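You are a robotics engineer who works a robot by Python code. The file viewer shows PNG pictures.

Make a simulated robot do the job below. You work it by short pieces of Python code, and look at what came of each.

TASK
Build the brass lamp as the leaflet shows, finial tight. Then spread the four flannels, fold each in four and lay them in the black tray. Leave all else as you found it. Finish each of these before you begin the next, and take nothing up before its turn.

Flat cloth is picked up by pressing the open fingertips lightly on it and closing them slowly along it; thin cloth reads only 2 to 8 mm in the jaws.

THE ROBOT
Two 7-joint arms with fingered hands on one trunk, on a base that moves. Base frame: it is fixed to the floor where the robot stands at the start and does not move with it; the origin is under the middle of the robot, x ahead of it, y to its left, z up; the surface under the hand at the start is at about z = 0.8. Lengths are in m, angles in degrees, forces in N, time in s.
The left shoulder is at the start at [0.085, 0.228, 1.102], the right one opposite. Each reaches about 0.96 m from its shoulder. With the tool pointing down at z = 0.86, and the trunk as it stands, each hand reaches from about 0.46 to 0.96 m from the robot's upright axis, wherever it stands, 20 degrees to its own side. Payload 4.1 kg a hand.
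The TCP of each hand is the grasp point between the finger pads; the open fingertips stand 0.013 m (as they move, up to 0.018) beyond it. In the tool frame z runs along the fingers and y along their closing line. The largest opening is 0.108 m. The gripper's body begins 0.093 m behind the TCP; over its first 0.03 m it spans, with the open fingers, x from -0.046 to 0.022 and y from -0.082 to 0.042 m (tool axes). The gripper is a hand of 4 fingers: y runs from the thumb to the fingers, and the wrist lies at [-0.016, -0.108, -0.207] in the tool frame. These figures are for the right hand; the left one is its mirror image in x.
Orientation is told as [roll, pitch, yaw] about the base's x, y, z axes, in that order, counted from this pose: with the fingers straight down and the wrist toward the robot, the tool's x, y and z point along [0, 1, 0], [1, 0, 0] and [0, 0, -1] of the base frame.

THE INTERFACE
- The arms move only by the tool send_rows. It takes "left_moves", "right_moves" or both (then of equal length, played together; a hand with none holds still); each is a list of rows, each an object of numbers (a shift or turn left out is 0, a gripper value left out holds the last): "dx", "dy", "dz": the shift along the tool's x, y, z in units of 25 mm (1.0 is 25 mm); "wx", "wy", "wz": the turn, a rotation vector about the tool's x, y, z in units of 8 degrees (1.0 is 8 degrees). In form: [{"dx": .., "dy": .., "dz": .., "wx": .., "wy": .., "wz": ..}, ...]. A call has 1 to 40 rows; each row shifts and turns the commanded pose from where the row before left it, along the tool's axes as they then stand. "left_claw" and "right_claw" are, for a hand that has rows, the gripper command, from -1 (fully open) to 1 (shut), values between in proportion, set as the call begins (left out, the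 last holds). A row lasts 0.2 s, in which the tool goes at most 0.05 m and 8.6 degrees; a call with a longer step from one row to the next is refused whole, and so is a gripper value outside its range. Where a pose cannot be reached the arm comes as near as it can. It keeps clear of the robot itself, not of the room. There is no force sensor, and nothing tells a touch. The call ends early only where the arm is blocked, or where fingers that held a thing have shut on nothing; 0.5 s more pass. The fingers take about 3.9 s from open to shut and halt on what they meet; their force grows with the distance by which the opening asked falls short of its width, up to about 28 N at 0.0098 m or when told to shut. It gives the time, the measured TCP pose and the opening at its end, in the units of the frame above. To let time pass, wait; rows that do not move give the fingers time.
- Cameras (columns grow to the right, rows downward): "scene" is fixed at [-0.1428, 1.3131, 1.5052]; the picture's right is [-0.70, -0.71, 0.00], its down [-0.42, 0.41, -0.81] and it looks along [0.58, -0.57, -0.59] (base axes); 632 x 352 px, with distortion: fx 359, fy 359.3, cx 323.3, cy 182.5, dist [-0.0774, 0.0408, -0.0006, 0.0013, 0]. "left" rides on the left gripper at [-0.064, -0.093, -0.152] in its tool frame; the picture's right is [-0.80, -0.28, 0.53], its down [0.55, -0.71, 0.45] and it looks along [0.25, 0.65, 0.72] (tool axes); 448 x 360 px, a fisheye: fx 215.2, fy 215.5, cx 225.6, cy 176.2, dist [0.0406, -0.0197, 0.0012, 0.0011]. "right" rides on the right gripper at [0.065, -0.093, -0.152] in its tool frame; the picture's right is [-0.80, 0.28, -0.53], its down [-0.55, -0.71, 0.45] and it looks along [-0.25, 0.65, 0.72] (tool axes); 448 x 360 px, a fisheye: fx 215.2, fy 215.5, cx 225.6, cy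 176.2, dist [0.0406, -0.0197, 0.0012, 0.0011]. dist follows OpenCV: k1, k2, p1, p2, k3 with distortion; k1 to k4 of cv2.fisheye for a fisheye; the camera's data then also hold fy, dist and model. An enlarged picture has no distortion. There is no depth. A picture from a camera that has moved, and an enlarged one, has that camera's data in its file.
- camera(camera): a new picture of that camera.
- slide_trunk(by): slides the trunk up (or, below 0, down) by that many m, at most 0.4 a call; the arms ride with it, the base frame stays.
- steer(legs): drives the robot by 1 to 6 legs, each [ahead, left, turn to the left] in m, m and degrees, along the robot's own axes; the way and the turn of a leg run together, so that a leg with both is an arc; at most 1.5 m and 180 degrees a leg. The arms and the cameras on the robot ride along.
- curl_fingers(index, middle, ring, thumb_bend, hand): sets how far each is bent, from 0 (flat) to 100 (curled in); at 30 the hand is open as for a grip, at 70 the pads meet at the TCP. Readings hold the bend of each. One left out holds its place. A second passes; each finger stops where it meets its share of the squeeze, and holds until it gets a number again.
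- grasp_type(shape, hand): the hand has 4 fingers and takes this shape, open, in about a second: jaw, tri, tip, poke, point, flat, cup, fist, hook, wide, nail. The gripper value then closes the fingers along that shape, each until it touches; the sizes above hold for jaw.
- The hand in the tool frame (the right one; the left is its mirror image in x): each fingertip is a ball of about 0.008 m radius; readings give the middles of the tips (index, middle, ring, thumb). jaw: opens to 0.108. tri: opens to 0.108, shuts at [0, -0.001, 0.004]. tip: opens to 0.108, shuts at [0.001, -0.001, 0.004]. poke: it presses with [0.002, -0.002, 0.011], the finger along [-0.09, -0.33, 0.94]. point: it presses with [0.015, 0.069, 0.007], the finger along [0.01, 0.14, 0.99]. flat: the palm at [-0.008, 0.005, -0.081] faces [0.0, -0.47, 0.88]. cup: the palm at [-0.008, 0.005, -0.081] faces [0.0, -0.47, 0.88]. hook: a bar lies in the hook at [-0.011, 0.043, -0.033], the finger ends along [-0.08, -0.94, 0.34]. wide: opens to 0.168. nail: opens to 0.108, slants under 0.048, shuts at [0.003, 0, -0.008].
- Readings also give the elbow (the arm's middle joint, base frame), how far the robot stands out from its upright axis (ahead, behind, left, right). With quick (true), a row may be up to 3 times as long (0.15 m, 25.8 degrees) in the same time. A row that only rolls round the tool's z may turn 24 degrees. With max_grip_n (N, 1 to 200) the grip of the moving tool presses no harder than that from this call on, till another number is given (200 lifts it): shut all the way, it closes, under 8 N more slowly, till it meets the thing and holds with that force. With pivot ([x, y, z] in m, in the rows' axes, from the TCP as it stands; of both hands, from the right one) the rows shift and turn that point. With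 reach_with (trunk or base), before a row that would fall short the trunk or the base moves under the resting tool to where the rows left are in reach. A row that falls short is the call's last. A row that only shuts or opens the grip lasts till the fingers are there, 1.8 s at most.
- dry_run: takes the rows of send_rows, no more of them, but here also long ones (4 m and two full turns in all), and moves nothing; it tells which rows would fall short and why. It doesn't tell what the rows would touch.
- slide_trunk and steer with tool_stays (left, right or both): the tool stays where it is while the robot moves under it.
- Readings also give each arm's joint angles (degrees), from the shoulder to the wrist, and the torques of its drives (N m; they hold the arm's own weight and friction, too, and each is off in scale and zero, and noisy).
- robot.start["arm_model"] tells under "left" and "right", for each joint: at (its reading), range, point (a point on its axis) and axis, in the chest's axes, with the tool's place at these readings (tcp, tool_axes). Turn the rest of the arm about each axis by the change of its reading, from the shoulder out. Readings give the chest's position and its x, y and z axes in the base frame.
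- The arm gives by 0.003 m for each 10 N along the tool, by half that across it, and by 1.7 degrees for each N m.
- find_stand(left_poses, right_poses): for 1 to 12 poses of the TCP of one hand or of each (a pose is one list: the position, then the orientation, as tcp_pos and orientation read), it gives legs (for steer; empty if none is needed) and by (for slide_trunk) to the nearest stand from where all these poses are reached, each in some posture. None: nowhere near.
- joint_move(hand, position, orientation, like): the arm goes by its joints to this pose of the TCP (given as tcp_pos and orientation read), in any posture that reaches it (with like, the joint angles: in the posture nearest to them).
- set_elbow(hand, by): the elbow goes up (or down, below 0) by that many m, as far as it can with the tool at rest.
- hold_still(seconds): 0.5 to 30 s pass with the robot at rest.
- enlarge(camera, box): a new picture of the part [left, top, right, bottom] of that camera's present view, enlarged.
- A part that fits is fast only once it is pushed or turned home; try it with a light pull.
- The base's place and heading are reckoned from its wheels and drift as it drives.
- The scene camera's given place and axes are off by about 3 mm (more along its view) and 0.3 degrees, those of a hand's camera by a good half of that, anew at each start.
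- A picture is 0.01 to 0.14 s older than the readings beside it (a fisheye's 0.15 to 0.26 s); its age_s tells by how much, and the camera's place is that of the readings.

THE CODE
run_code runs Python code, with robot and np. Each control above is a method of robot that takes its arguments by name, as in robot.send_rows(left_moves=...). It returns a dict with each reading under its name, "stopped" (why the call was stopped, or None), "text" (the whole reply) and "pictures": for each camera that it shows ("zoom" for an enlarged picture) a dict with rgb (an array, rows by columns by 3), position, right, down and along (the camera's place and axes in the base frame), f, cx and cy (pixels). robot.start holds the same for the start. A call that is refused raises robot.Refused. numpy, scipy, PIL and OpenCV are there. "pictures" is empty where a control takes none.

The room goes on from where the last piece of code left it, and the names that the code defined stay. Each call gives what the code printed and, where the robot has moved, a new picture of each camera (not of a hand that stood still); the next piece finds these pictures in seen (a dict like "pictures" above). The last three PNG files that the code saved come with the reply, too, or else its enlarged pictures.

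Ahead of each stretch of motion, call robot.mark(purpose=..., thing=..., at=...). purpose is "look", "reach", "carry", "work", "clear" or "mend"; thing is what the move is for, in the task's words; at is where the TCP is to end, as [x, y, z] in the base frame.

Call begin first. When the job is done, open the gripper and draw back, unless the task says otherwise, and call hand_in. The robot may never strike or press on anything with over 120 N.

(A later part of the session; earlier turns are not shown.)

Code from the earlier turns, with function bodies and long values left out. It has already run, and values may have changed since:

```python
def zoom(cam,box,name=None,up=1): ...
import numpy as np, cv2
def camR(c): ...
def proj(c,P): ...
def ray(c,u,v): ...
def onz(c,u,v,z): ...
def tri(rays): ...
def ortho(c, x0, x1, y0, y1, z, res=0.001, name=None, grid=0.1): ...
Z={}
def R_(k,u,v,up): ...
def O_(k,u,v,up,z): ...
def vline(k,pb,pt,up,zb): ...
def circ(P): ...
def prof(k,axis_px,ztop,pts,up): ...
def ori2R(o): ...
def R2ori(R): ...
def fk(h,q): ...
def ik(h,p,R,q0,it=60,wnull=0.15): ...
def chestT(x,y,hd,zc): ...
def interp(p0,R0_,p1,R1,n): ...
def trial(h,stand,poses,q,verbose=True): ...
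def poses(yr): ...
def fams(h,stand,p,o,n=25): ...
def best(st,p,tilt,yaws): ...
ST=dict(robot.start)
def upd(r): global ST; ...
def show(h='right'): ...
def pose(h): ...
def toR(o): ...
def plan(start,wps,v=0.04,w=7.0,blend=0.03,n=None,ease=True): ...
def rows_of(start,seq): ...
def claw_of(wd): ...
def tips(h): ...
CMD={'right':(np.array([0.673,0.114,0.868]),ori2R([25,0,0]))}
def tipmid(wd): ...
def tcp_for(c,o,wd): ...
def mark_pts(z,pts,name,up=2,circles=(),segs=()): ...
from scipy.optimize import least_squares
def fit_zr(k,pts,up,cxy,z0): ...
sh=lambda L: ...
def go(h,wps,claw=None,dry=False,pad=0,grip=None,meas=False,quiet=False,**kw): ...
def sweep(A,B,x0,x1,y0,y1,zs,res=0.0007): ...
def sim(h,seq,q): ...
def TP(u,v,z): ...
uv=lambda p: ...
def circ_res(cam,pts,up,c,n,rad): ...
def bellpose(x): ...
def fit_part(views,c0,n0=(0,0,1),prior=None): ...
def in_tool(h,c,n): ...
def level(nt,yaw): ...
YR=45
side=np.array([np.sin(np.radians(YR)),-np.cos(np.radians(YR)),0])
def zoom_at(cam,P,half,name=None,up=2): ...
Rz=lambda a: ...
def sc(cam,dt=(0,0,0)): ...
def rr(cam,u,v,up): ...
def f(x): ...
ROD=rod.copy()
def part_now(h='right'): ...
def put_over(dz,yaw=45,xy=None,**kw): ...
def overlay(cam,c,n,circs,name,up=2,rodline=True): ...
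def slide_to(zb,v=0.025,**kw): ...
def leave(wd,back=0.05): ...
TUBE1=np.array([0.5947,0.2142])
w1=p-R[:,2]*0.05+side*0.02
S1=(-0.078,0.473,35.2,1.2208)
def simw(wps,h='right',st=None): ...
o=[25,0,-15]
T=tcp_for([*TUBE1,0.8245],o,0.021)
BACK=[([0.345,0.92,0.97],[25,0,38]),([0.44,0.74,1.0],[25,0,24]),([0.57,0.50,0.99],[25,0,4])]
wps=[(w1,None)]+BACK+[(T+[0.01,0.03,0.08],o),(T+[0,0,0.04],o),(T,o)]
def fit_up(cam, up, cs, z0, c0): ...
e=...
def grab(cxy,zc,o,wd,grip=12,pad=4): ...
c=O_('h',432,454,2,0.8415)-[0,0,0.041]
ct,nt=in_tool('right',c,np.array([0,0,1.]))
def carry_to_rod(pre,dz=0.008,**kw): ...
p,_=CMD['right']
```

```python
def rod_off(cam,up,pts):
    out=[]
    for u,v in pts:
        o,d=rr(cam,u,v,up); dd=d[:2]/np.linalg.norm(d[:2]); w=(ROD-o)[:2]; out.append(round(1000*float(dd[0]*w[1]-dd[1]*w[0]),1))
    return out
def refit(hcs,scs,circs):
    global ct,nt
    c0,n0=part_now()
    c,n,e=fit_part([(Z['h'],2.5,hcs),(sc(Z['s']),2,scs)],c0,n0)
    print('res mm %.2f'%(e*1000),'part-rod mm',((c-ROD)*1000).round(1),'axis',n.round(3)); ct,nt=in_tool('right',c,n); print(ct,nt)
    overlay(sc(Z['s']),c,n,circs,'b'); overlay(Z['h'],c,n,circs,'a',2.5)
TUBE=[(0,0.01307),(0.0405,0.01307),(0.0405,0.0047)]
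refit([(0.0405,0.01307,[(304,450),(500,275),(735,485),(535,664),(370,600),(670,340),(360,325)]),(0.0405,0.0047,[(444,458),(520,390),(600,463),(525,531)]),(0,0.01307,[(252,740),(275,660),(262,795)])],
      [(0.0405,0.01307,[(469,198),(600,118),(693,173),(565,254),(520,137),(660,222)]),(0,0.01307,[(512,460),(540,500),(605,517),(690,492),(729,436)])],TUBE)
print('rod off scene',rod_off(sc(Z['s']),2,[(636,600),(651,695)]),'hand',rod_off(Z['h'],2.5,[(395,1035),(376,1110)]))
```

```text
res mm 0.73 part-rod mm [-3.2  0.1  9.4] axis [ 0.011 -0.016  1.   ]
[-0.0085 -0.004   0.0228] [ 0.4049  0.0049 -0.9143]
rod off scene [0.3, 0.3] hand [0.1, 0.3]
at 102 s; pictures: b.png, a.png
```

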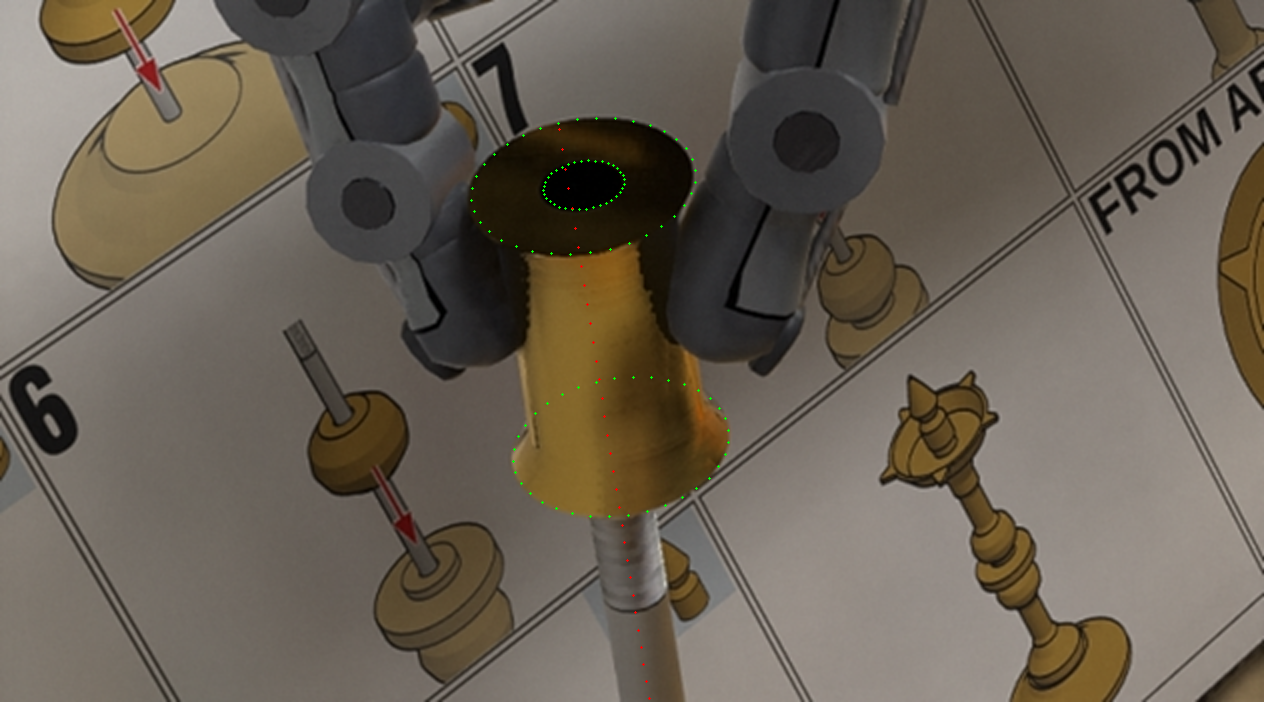

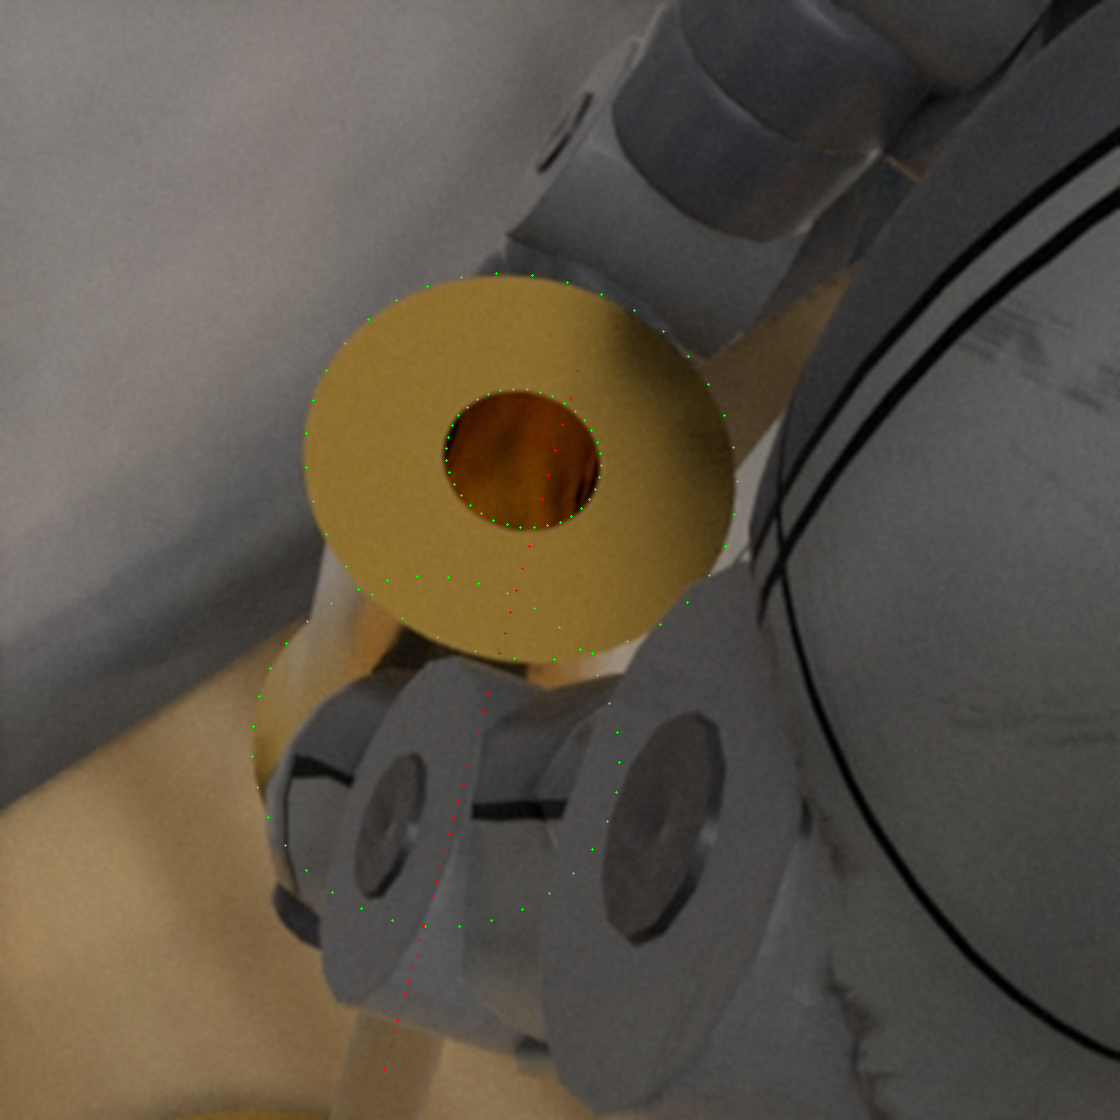

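```python
def thread():
    put_over(0.002,v=0.008)
    e0=(pose('right')[0]-CMD['right'][0])[2]
    put_over(-0.007,v=0.005)
    e1=(pose('right')[0]-CMD['right'][0])[2]
    ok=e1-e0<0.0012; print('entered' if ok else 'RESISTS',round(1000*(e1-e0),1)); return ok
ok=thread()
c,n=part_now(); Z['s']=zoom('scene',[222,195,284,243]); overlay(sc(Z['s']),c,n,TUBE,'a')
```

```text
err mm [-2.1 -0.  -1.8] deg [-0.19  0.07 -0.2 ] torq [23.74, 5.62, 9.28, 1.93, 0.36, -0.75, 0.08]
part-rod mm [-0.2  0.   1.6] axis [0.005 0.004 1.   ] w 0.0131
err mm [-2.1 -0.5 -1.2] deg [-0.09 -0.01 -0.1 ] torq [24.11, 4.88, 9.41, 1.35, 0.41, -0.77, 0.04]
part-rod mm [ 0.1 -0.4 -6.4] axis [-0.001 -0.002  1.   ] w 0.0131
entered 0.6
at 103 s; pictures: scene, right, a.png
```

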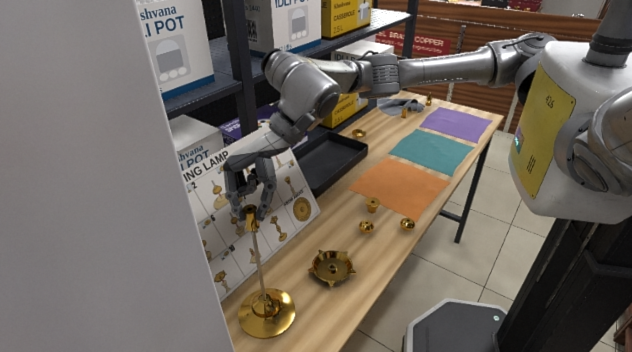

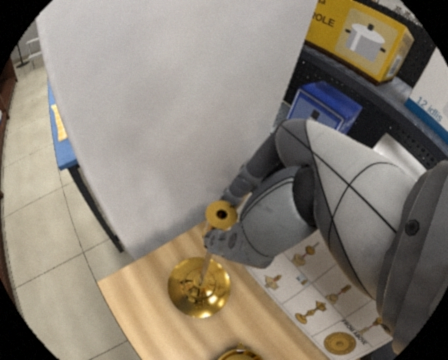

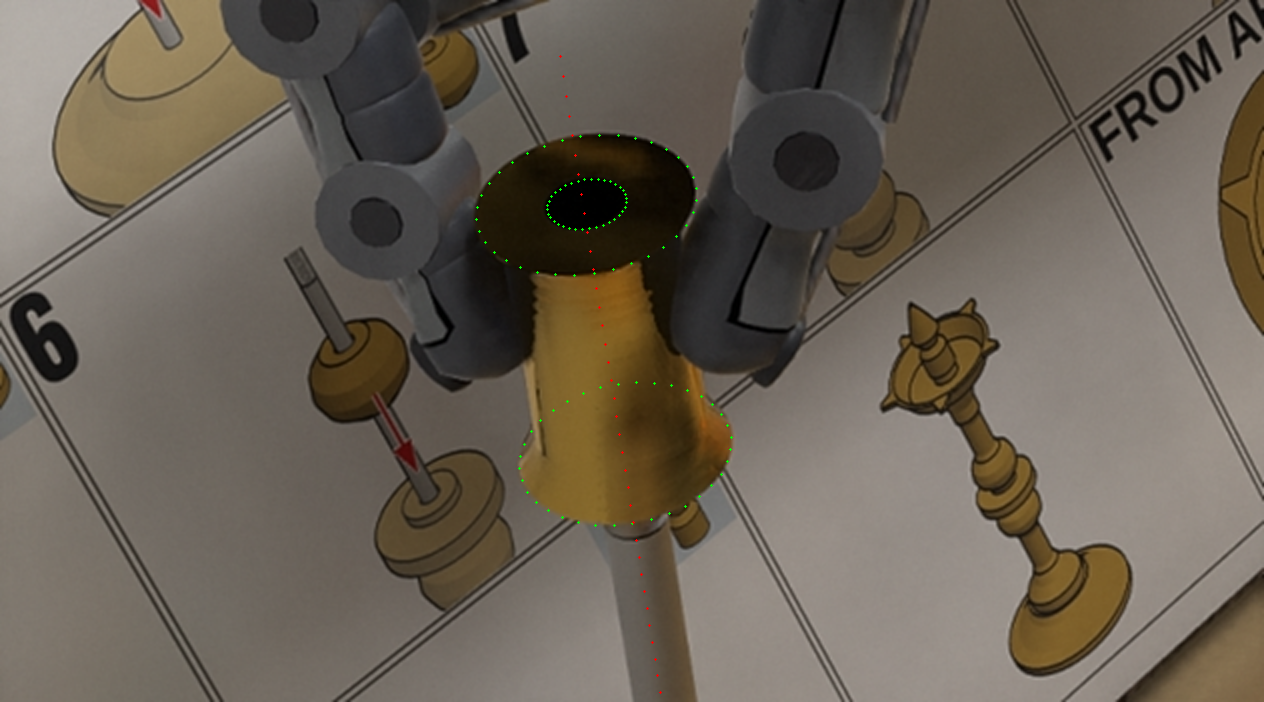

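```python
slide_to(0.965,v=0.025); slide_to(0.8578,v=0.025)
Z['s']=zoom('scene',[220,245,320,325],'a',2)
def Os(k,u,v,up,z):
    o,d=rr(sc(Z[k]),u,v,up); return o+d*(z-o[2])/d[2]
print('ball1',Os('sb',942,435,2,0.829),'ball2',Os('sb',381,466,2,0.829),'cup',Os('sb',464,185,2,0.835),'dish',Os('sc',628,341,2,0.82))
print('left cam',O_('a3',945,521,2.5,0.829),O_('a3',668,571,2.5,0.829),O_('a3',829,453,2.5,0.835),O_('a3',378,738,2.5,0.82))
print(tri([rr(sc(Z['sb']),942,435,2),R_('a3',945,521,2.5)]),tri([rr(sc(Z['sb']),464,185,2),R_('a3',829,453,2.5)]),tri([rr(sc(Z['sc']),628,341,2),R_('a3',378,738,2.5)]))
```

```text
err mm [-1.8 -1.1 -1.3] deg [-0.09 -0.01 -0.1 ] torq [24.22, 2.66, 9.27, 2.35, 0.47, -0.81, 0.03]
part-rod mm [   0.3   -0.5 -110.6] z 0.9649 w 0.0127
err mm [-1.3 -1.1 -1. ] deg [-0.09 -0.01 -0.  ] torq [22.67, 1.52, 8.89, 2.26, 0.52, -0.82, 0.04]
part-rod mm [   0.6   -0.  -217.3] z 0.8582 w 0.0125
ball1 [0.2308 0.6166 0.829 ] ball2 [0.3054 0.7109 0.829 ] cup [0.3505 0.6325 0.835 ] dish [0.2613 0.8888 0.82  ]
left cam [0.2282 0.6295 0.829 ] [0.3007 0.7219 0.829 ] [0.3467 0.645  0.835 ] [0.2536 0.8931 0.82  ]
(array([0.2254, 0.6282, 0.8343]), [0.004414722603789431, 0.004414722603789542]) (array([0.3439, 0.6435, 0.8399]), [0.004350304553957502, 0.004350304553957425]) (array([0.2606, 0.8906, 0.818 ]), [0.0027626861353156227, 0.002762686135315691])
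at 107 s; pictures: scene, right, a.png
```

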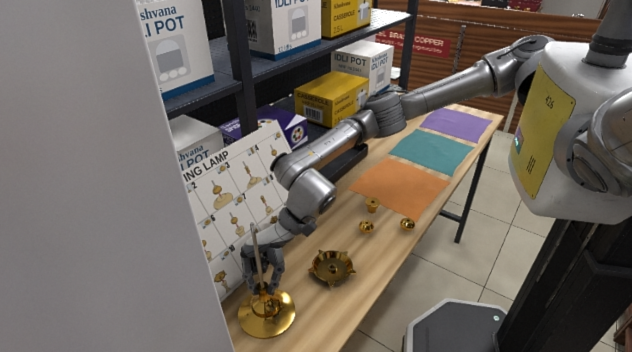

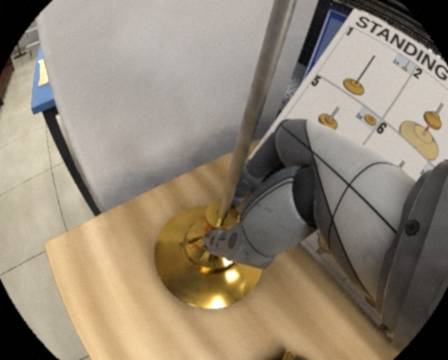

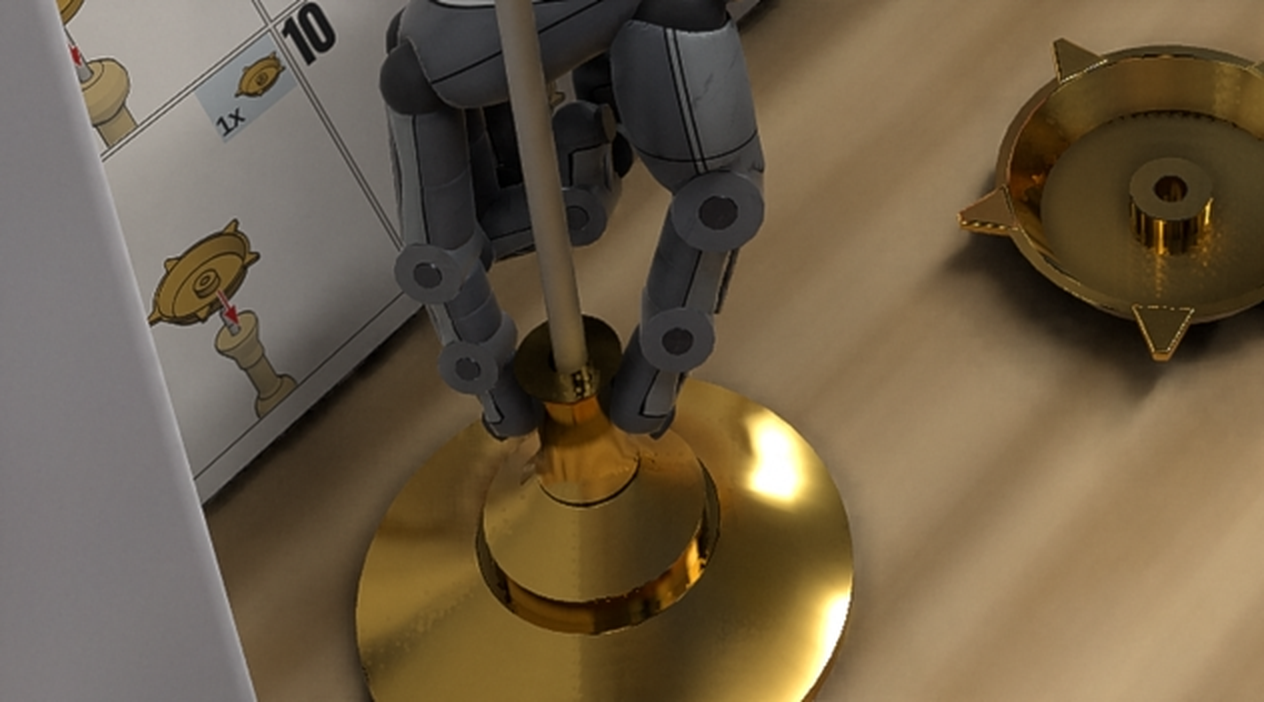

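```python
leave(0.045)
p,R=CMD['right']; w1=p-R[:,2]*0.04+side*0.025
o=[25,0,45]; T=tcp_for([0.302,0.718,0.8135],o,0.043)
robot.mark(purpose='reach',thing='first ball (step 4)',at=list(T))
wps=[(w1,None),([0.325,0.90,0.93],[25,0,45]),(T+[0.003,0.02,0.075],o),(T+[0,0,0.042],o)]
simw(wps+[(T,o)]); go('right',wps+[(T,o)],dry=True)
r=go('right',wps,claw=claw_of(0.07),v=0.04,blend=0.025)
Z['h']=zoom('right',[165,180,285,300],'a',2)
```

```text
err mm [-1. -1. -1.] deg [-0.09 -0.01 -0.  ] torq [22.64, 1.44, 8.48, 2.37, 0.45, -0.66, 0.03]
worst (9, 12, array([  52.,   48.,  -75.,  123., -155.,   57.,  -84.])) end [  52.   48.  -75.  123. -155.   57.  -84.] e0.000 el [0.48 0.3  1.08] wr [0.3  0.57 1.  ]
13 rows: every row is in reach
right fingertips at the last pose, as now bent (base frame): [[0.321, 0.739, 0.813], [0.319, 0.693, 0.859], [0.331, 0.676, 0.86], [0.28, 0.694, 0.813]]
err mm [-1.4 -1.4 -0.1] deg [-0.   -0.14 -0.1 ] torq [15.98, 5.34, 8.2, 2.16, 0.23, -0.37, -0.03]
t 111.3 right pos [0.301, 0.7162, 0.8596] ori [24.9, -0.1, 44.9] w 0.071 bend [44.0, 93.0, 95.0, 43.0]
  tips [[-0.0006, 0.0422, 0.004], [-0.009, -0.0034, -0.0509], [-0.0268, -0.0074, -0.06], [-0.0055, -0.043, 0.0029]]
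  q [46.7, 49.1, -63.6, 128.2, -149.5, 63.4, -91.9] elbow [0.474, 0.283, 1.067] chest [-0.0777, 0.4745, 1.2205]
at 111 s; pictures: scene, right, a.png
```

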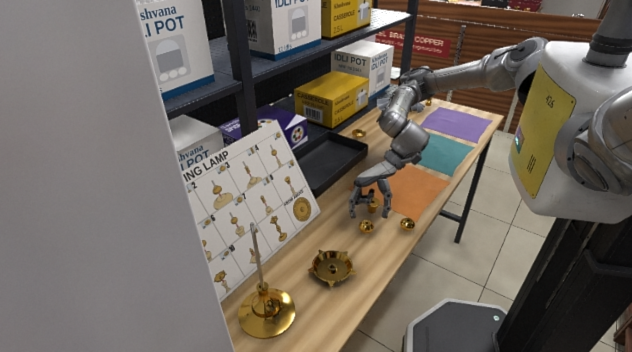

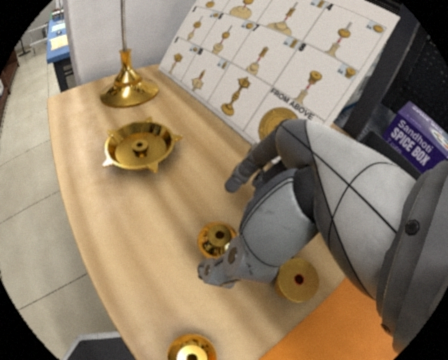

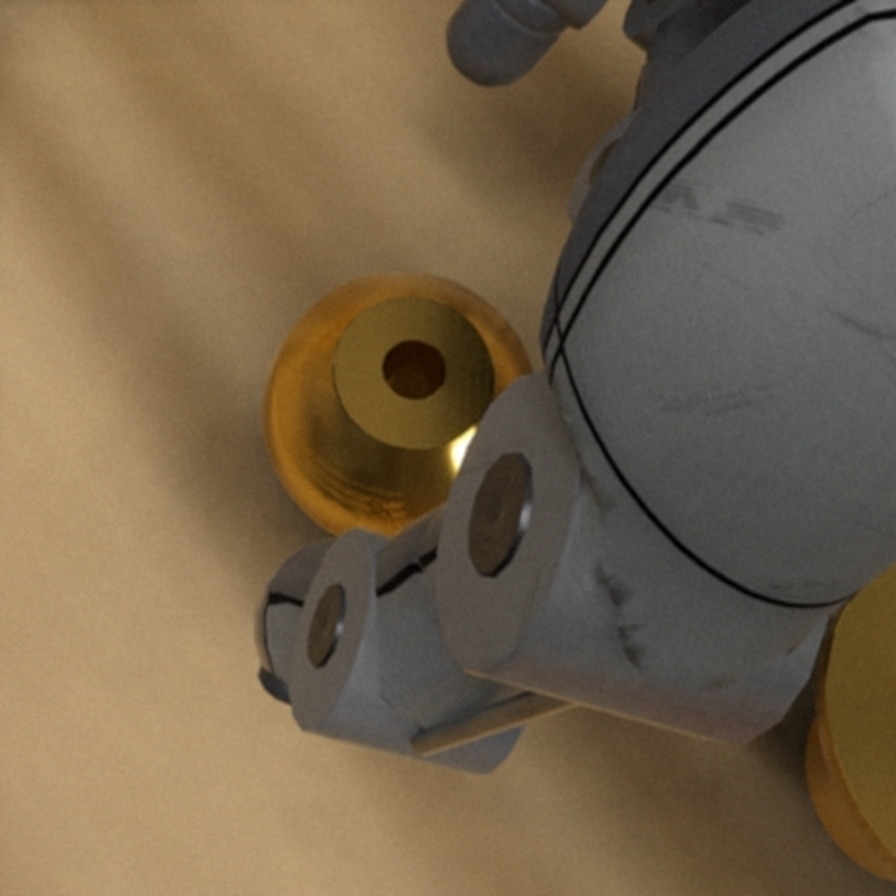

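```python
b=O_('h',414,369,2,0.8288); print(b,circ([O_('h',u,v,2,0.8288) for u,v in [(333,368),(410,297),(494,378),(418,449)]]))
Z['cup']=zoom('right',[265,245,330,310],'b',2)
Z['dish']=zoom('right',[95,105,190,185],'c',2.5)
Z['ball1']=zoom('right',[160,325,225,360])
Z['h1']=Z['h']
T=tcp_for([b[0],b[1],0.8135],o,0.043); p,_=pose('right')
r=go('right',[(CMD['right'][0]+T-p,None)],v=0.02,quiet=True)
grab(b,0.8135,o,0.043)
Z['h']=zoom('right',[165,160,285,280],'a',2)
```

```text
[0.3023 0.7152 0.8288] (array([0.3022, 0.715 ]), np.float64(0.011969923995918804), np.float64(6.915947140505828e-05))
err mm [-1.6 -1.2 -0.4] deg [-0.07 -0.07 -0.  ] torq [14.78, 5.7, 8.73, 3.33, 0.14, -0.44, 0.01]
shift mm [ 0.2 -0.2  0.2]
err mm [-1.1 -1.5 -0.5] deg [-0.07 -0.07 -0.  ] torq [14.91, 5.79, 8.04, 3.41, 0.34, -0.46, 0.01]
w 0.0391 tips [[0.3216, 0.7356, 0.8145], [0.2859, 0.6963, 0.8148]]
at 116 s; pictures: scene, right, b.png, c.png, a.png
```

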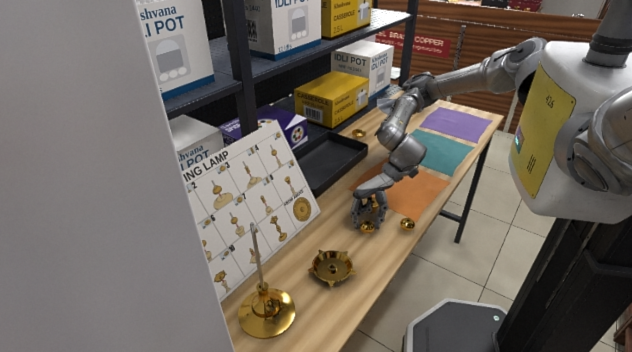

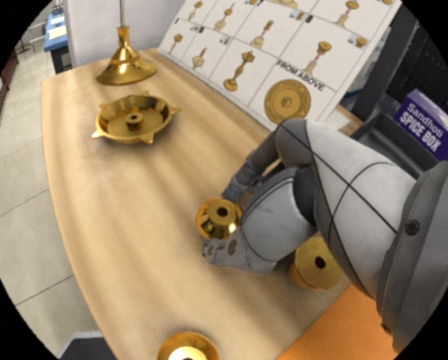

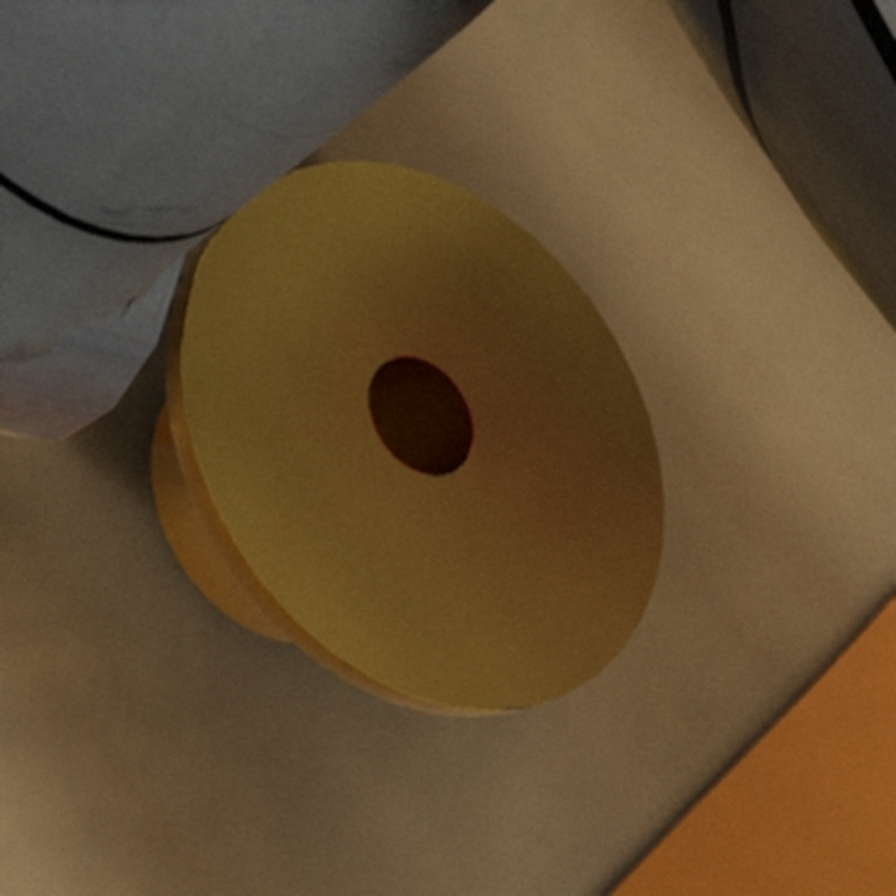

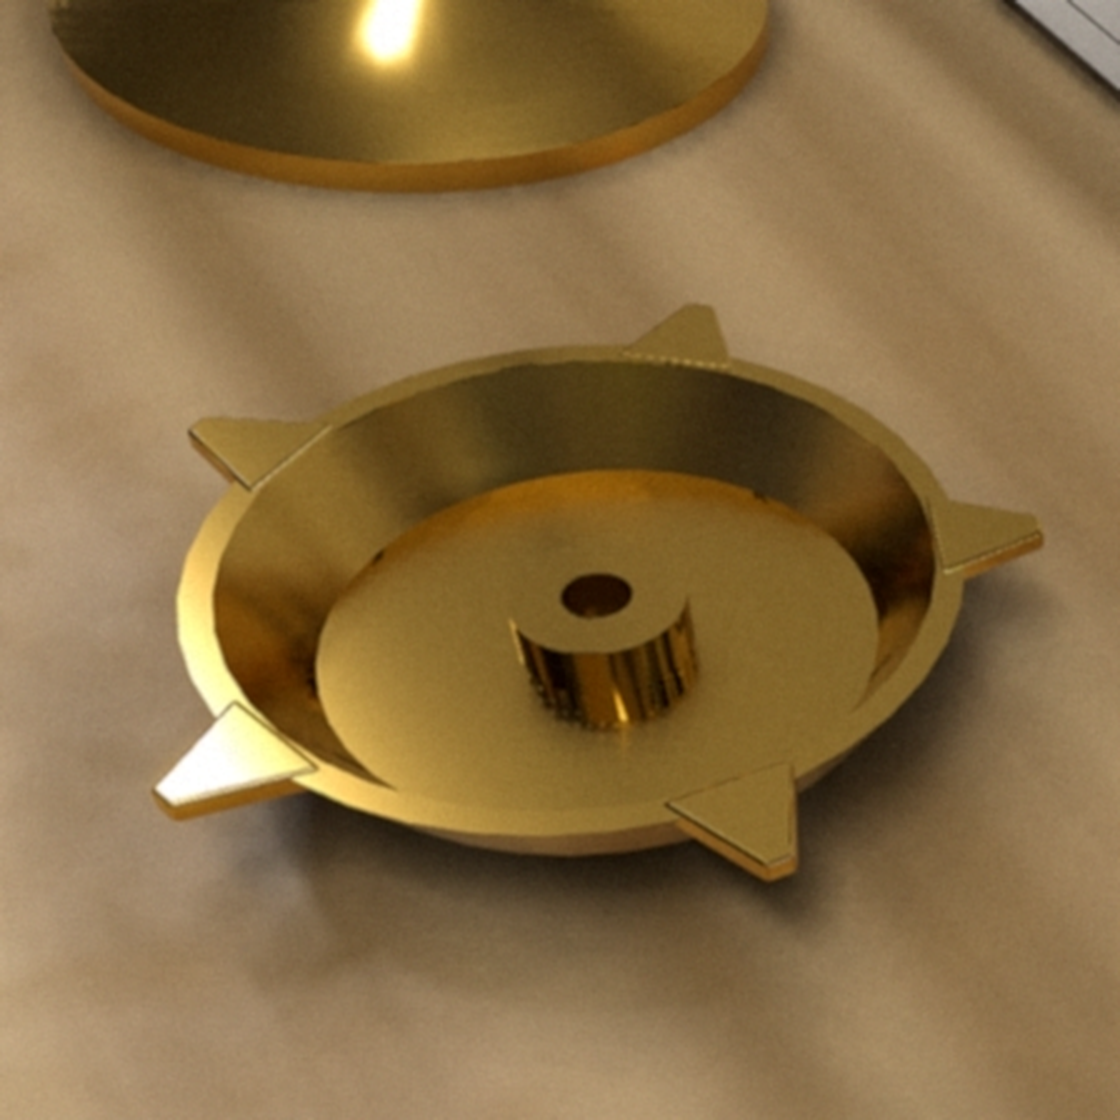

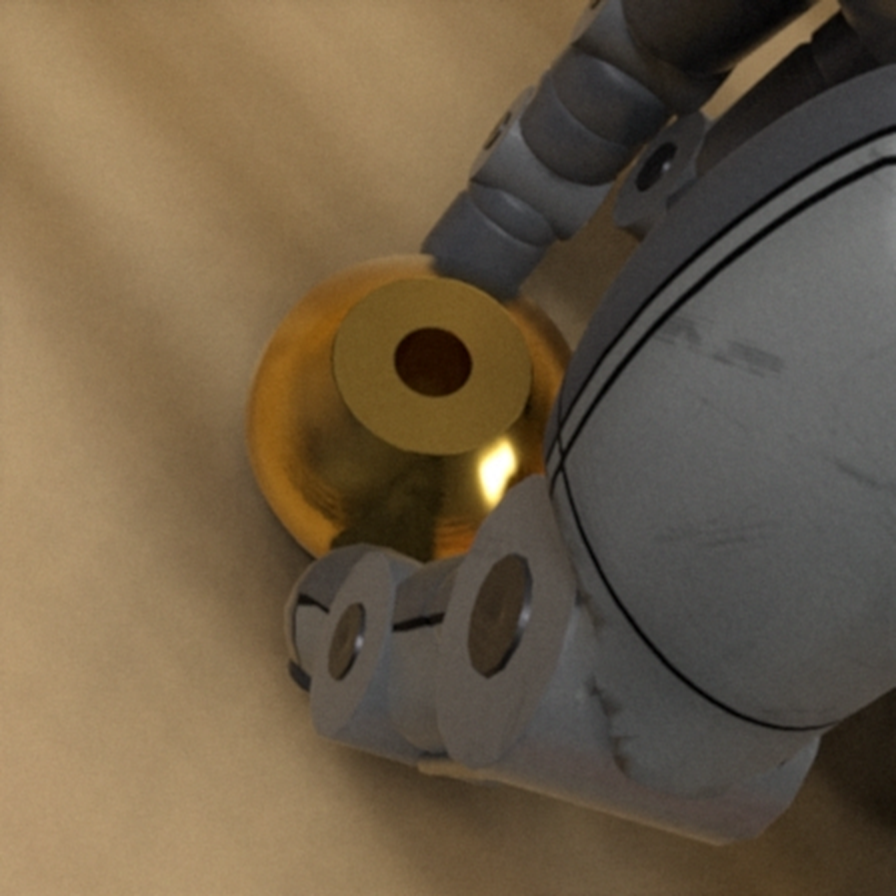

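```python
c=O_('h',433,362,2,0.8288)-[0,0,0.0283]; ct,nt=in_tool('right',c,np.array([0,0,1.])); print(ct,nt)
robot.mark(purpose='carry',thing='first ball (step 4)',at=[0.276,1.082,0.915])
r=go('right',[(CMD['right'][0]+[0,0.004,0.03],None)],v=0.012)
Z['h']=zoom('right',[165,160,285,280],'a',2)
print('cup',O_('cup',421,415,2,0.835),'dish',O_('dish',596,596,2.5,0.8195))
```

```text
[-0.0056  0.0013  0.0163] [ 0.421  0.    -0.907]
err mm [-0.7 -1.4 -0.7] deg [-0.07 -0.07 -0.1 ] torq [16.35, 4.87, 9.52, 3.11, 0.12, -0.81, 0.07]
t 117.6 right pos [0.3036, 0.7186, 0.8474] ori [24.9, 0.0, 44.9] w 0.0381 bend [55.0, 100.0, 100.0, 57.0]
  tips [[0.0002, 0.0271, 0.0041], [-0.0089, -0.0018, -0.0641], [-0.0272, -0.0037, -0.0711], [-0.0018, -0.0251, 0.0023]]
  q [46.0, 48.6, -64.3, 126.6, -150.4, 62.0, -92.3] elbow [0.472, 0.283, 1.062] chest [-0.0776, 0.4748, 1.2204]
cup [0.3462 0.6381 0.835 ] dish [0.2626 0.882  0.8195]
at 118 s; pictures: scene, right, a.png
```

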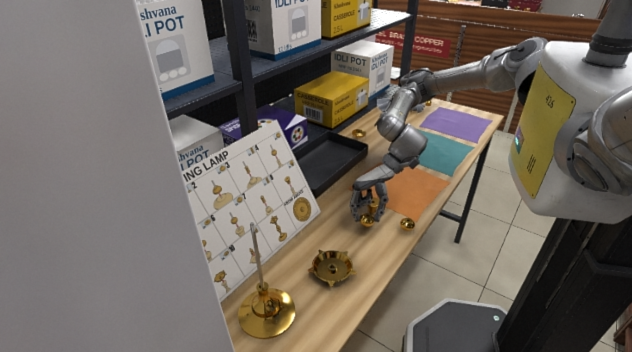

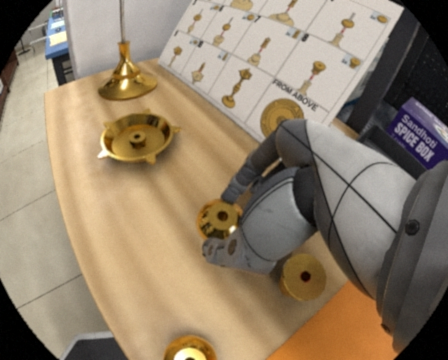

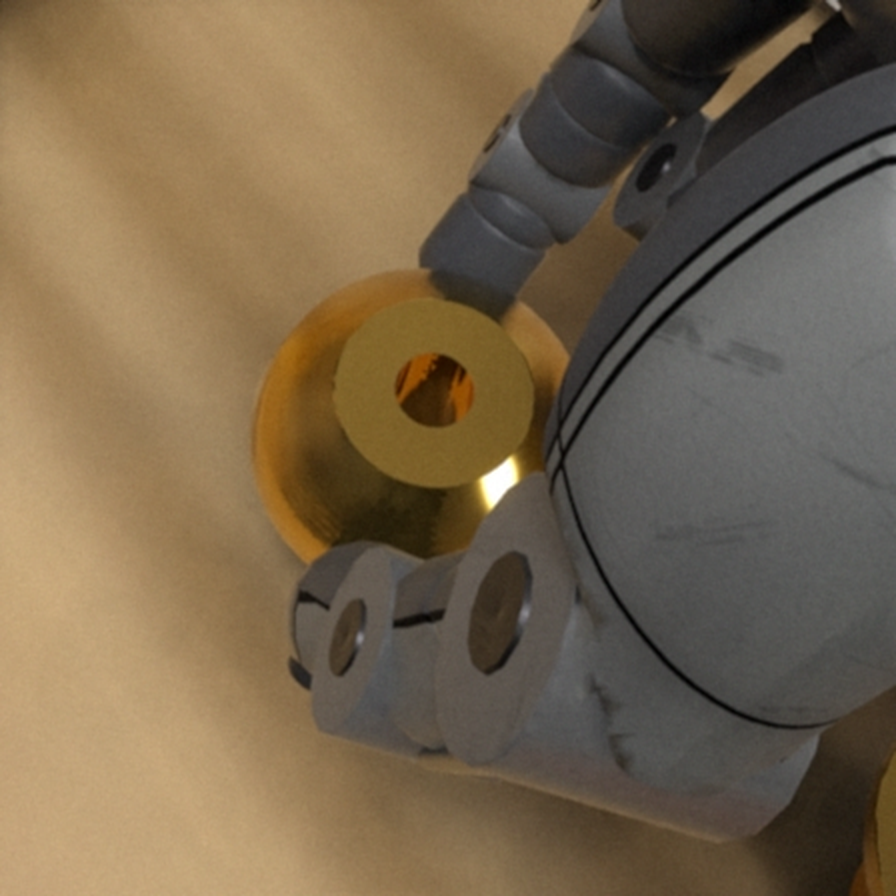

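```python
h0=Z['h']
r=upd(robot.hold_still(seconds=1.0)); show()
Z['h']=zoom('right',[165,160,285,280],'a',2)
Z['s']=zoom('scene',[340,195,395,237],'b',2)
def shift(a,b,box):
    A=cv2.cvtColor(a['rgb'],cv2.COLOR_RGB2GRAY).astype(np.float32)[box[1]:box[3],box[0]:box[2]]; B=cv2.cvtColor(b['rgb'],cv2.COLOR_RGB2GRAY).astype(np.float32)[box[1]:box[3],box[0]:box[2]]
    return cv2.phaseCorrelate(A,B)
print(shift(h0,Z['h'],[160,140,272,250]))
```

```text
t 118.6 right pos [0.3036, 0.7187, 0.8473] ori [24.9, 0.0, 45.0] w 0.038 bend [55.0, 100.0, 100.0, 57.0]
  tips [[0.0002, 0.0271, 0.0041], [-0.0089, -0.0018, -0.0641], [-0.0272, -0.0037, -0.0711], [-0.0018, -0.0251, 0.0023]]
  q [46.0, 48.6, -64.3, 126.6, -150.5, 62.0, -92.4] elbow [0.472, 0.283, 1.062] chest [-0.0776, 0.4748, 1.2204]
((-0.09976034258730948, -0.06288428385330747), 1.016046852933036)
at 119 s; pictures: scene, a.png, b.png
```

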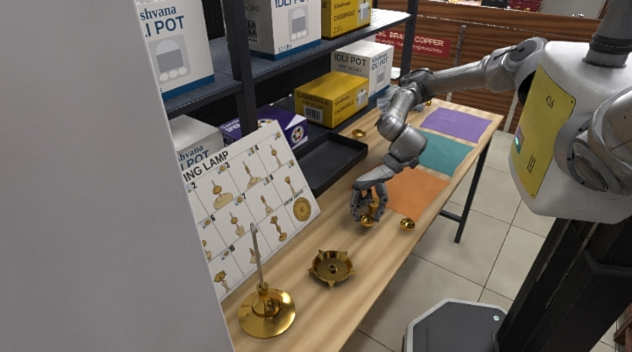

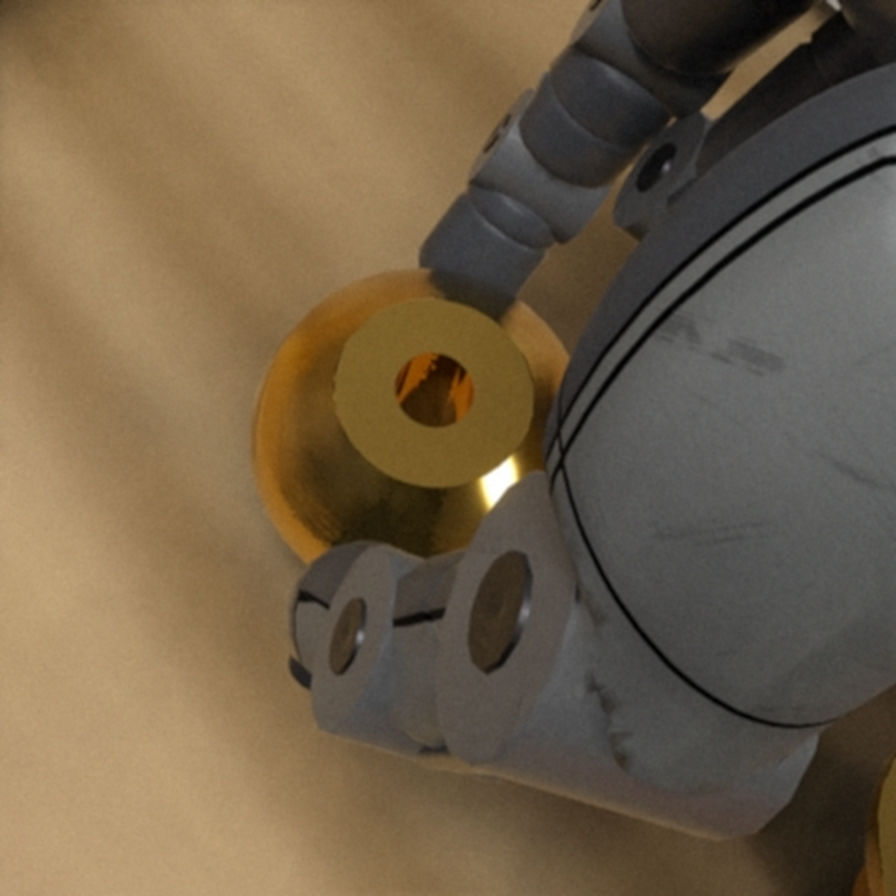

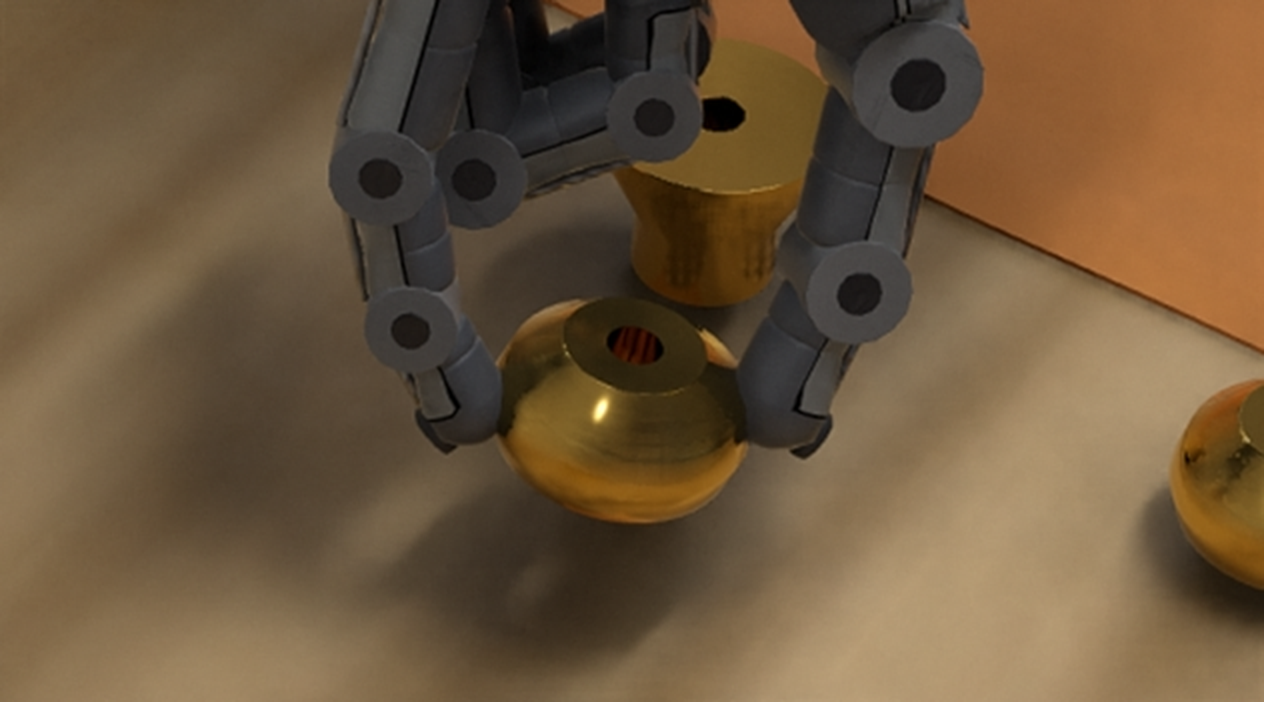

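```python
def sil_res(cam,pts,up,c,n,sd):
    out=[]
    for u,v in pts:
        o,d=rr(cam,u,v,up); t0=(c-o)@d; t=t0+np.linspace(-0.05,0.05,1001); P=o+np.outer(t,d)-c
        h=P@n; rho=np.linalg.norm(P-np.outer(h,n),axis=1); out.append(sd(rho,h).min())
    return out
def ball_sd(rc=0.0062,R=0.0153,H=0.0283): return lambda rho,h: np.hypot(np.maximum(rho-rc,0),h-H/2)-R
# calibrate on the upright ball
c0=np.array([0.3023,0.7152,0.8005]); up_=np.array([0,0,1.])
print(np.round(np.array(sil_res(Z['h1'],[(263,410),(300,312),(398,272),(490,305),(530,368),(290,497),(335,533)],2,c0,up_,ball_sd()))*1000,2))
def fit_gen(items,c0,n0):
    def un(x):
        n=np.array([x[3],x[4],1.]); return x[:3],n/np.linalg.norm(n)
    def f(x):
        c,n=un(x); out=[]
        for cam,up,cs in items:
            for h,rad,pts in cs:
                out+= sil_res(cam,pts,up,c,n,rad) if h is None else circ_res(cam,pts,up,c+n*h,n,rad)
        return out
    s=least_squares(f,np.r_[c0,n0[0]/n0[2],n0[1]/n0[2]],x_scale=[1,1,1,30,30],diff_step=None); c,n=un(s.x); return c,n,np.abs(s.fun).max()
c,n,e=fit_gen([(Z['h'],2,[(0.0283,0.012,[(334,388),(428,297),(534,400),(440,488),(365,456),(502,324)]),(0.0283,0.0047,[(394,388),(433,352),(474,392),(437,427)]),(None,ball_sd(),[(252,445),(290,335),(400,269),(545,328),(570,360),(275,525),(305,562)])])],*part_now())
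print(c,n,e); ct,nt=in_tool('right',c,n); print(ct,nt,R2ori(level(nt,45)))
```

```text
[ 0.1   0.54 -0.04 -0.03 -0.35  0.09 -0.45]
[0.3032 0.7193 0.8317] [-0.0684 -0.0845  0.9941] 0.00033578443955132285
[-0.006   0.0001  0.0144] [ 0.4082 -0.1081 -0.9065] [24.2447  6.2036 45.    ]
at 119 s; pictures: none, as the robot has not moved
```

```python
p,_=CMD['right']
def carry_to_rod(pre,dz=0.008,v=0.04,**kw):
    R=level(nt,YR); end=ROD+[0,0,dz]-R@ct
    wps=[(p_,level(nt,y_)) for p_,y_ in pre]+[([0.315,0.985,end[2]+0.012],level(nt,43)),(end+[0.004,-0.012,0.01],R),(end,R)]
    r=go('right',wps,v=v,blend=0.025,**kw)
    c,n=part_now(); print('part-rod mm',np.round((c-ROD)*1000,1))
    Z['h']=zoom('right',[185,180,265,260],'a',2.5)
    Z['s']=zoom('scene',[222,192,284,240],'b',2)
carry_to_rod([(p+[0.003,0.03,0.06],45)],v=0.03)
```

```text
err mm [-0.7 -1.2 -1.2] deg [-0.03 -0.17 -0.18] torq [25.52, 6.58, 9.63, 0.99, 0.61, -1.01, 0.1]
t 122.8 right pos [0.277, 1.0814, 1.0978] ori [24.1, 6.1, 44.8] w 0.0374 bend [55.0, 100.0, 100.0, 57.0]
  tips [[0.001, 0.0272, 0.0037], [-0.0089, -0.0018, -0.0641], [-0.0272, -0.0037, -0.0711], [-0.0018, -0.0251, 0.0023]]
  q [90.2, 6.3, -53.6, 57.4, -119.0, 69.7, -113.7] elbow [0.376, 0.63, 1.234] chest [-0.0777, 0.4767, 1.2221]
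part-rod mm [-0.7 -1.2  6.8]
at 123 s; pictures: scene, right, a.png, b.png
```

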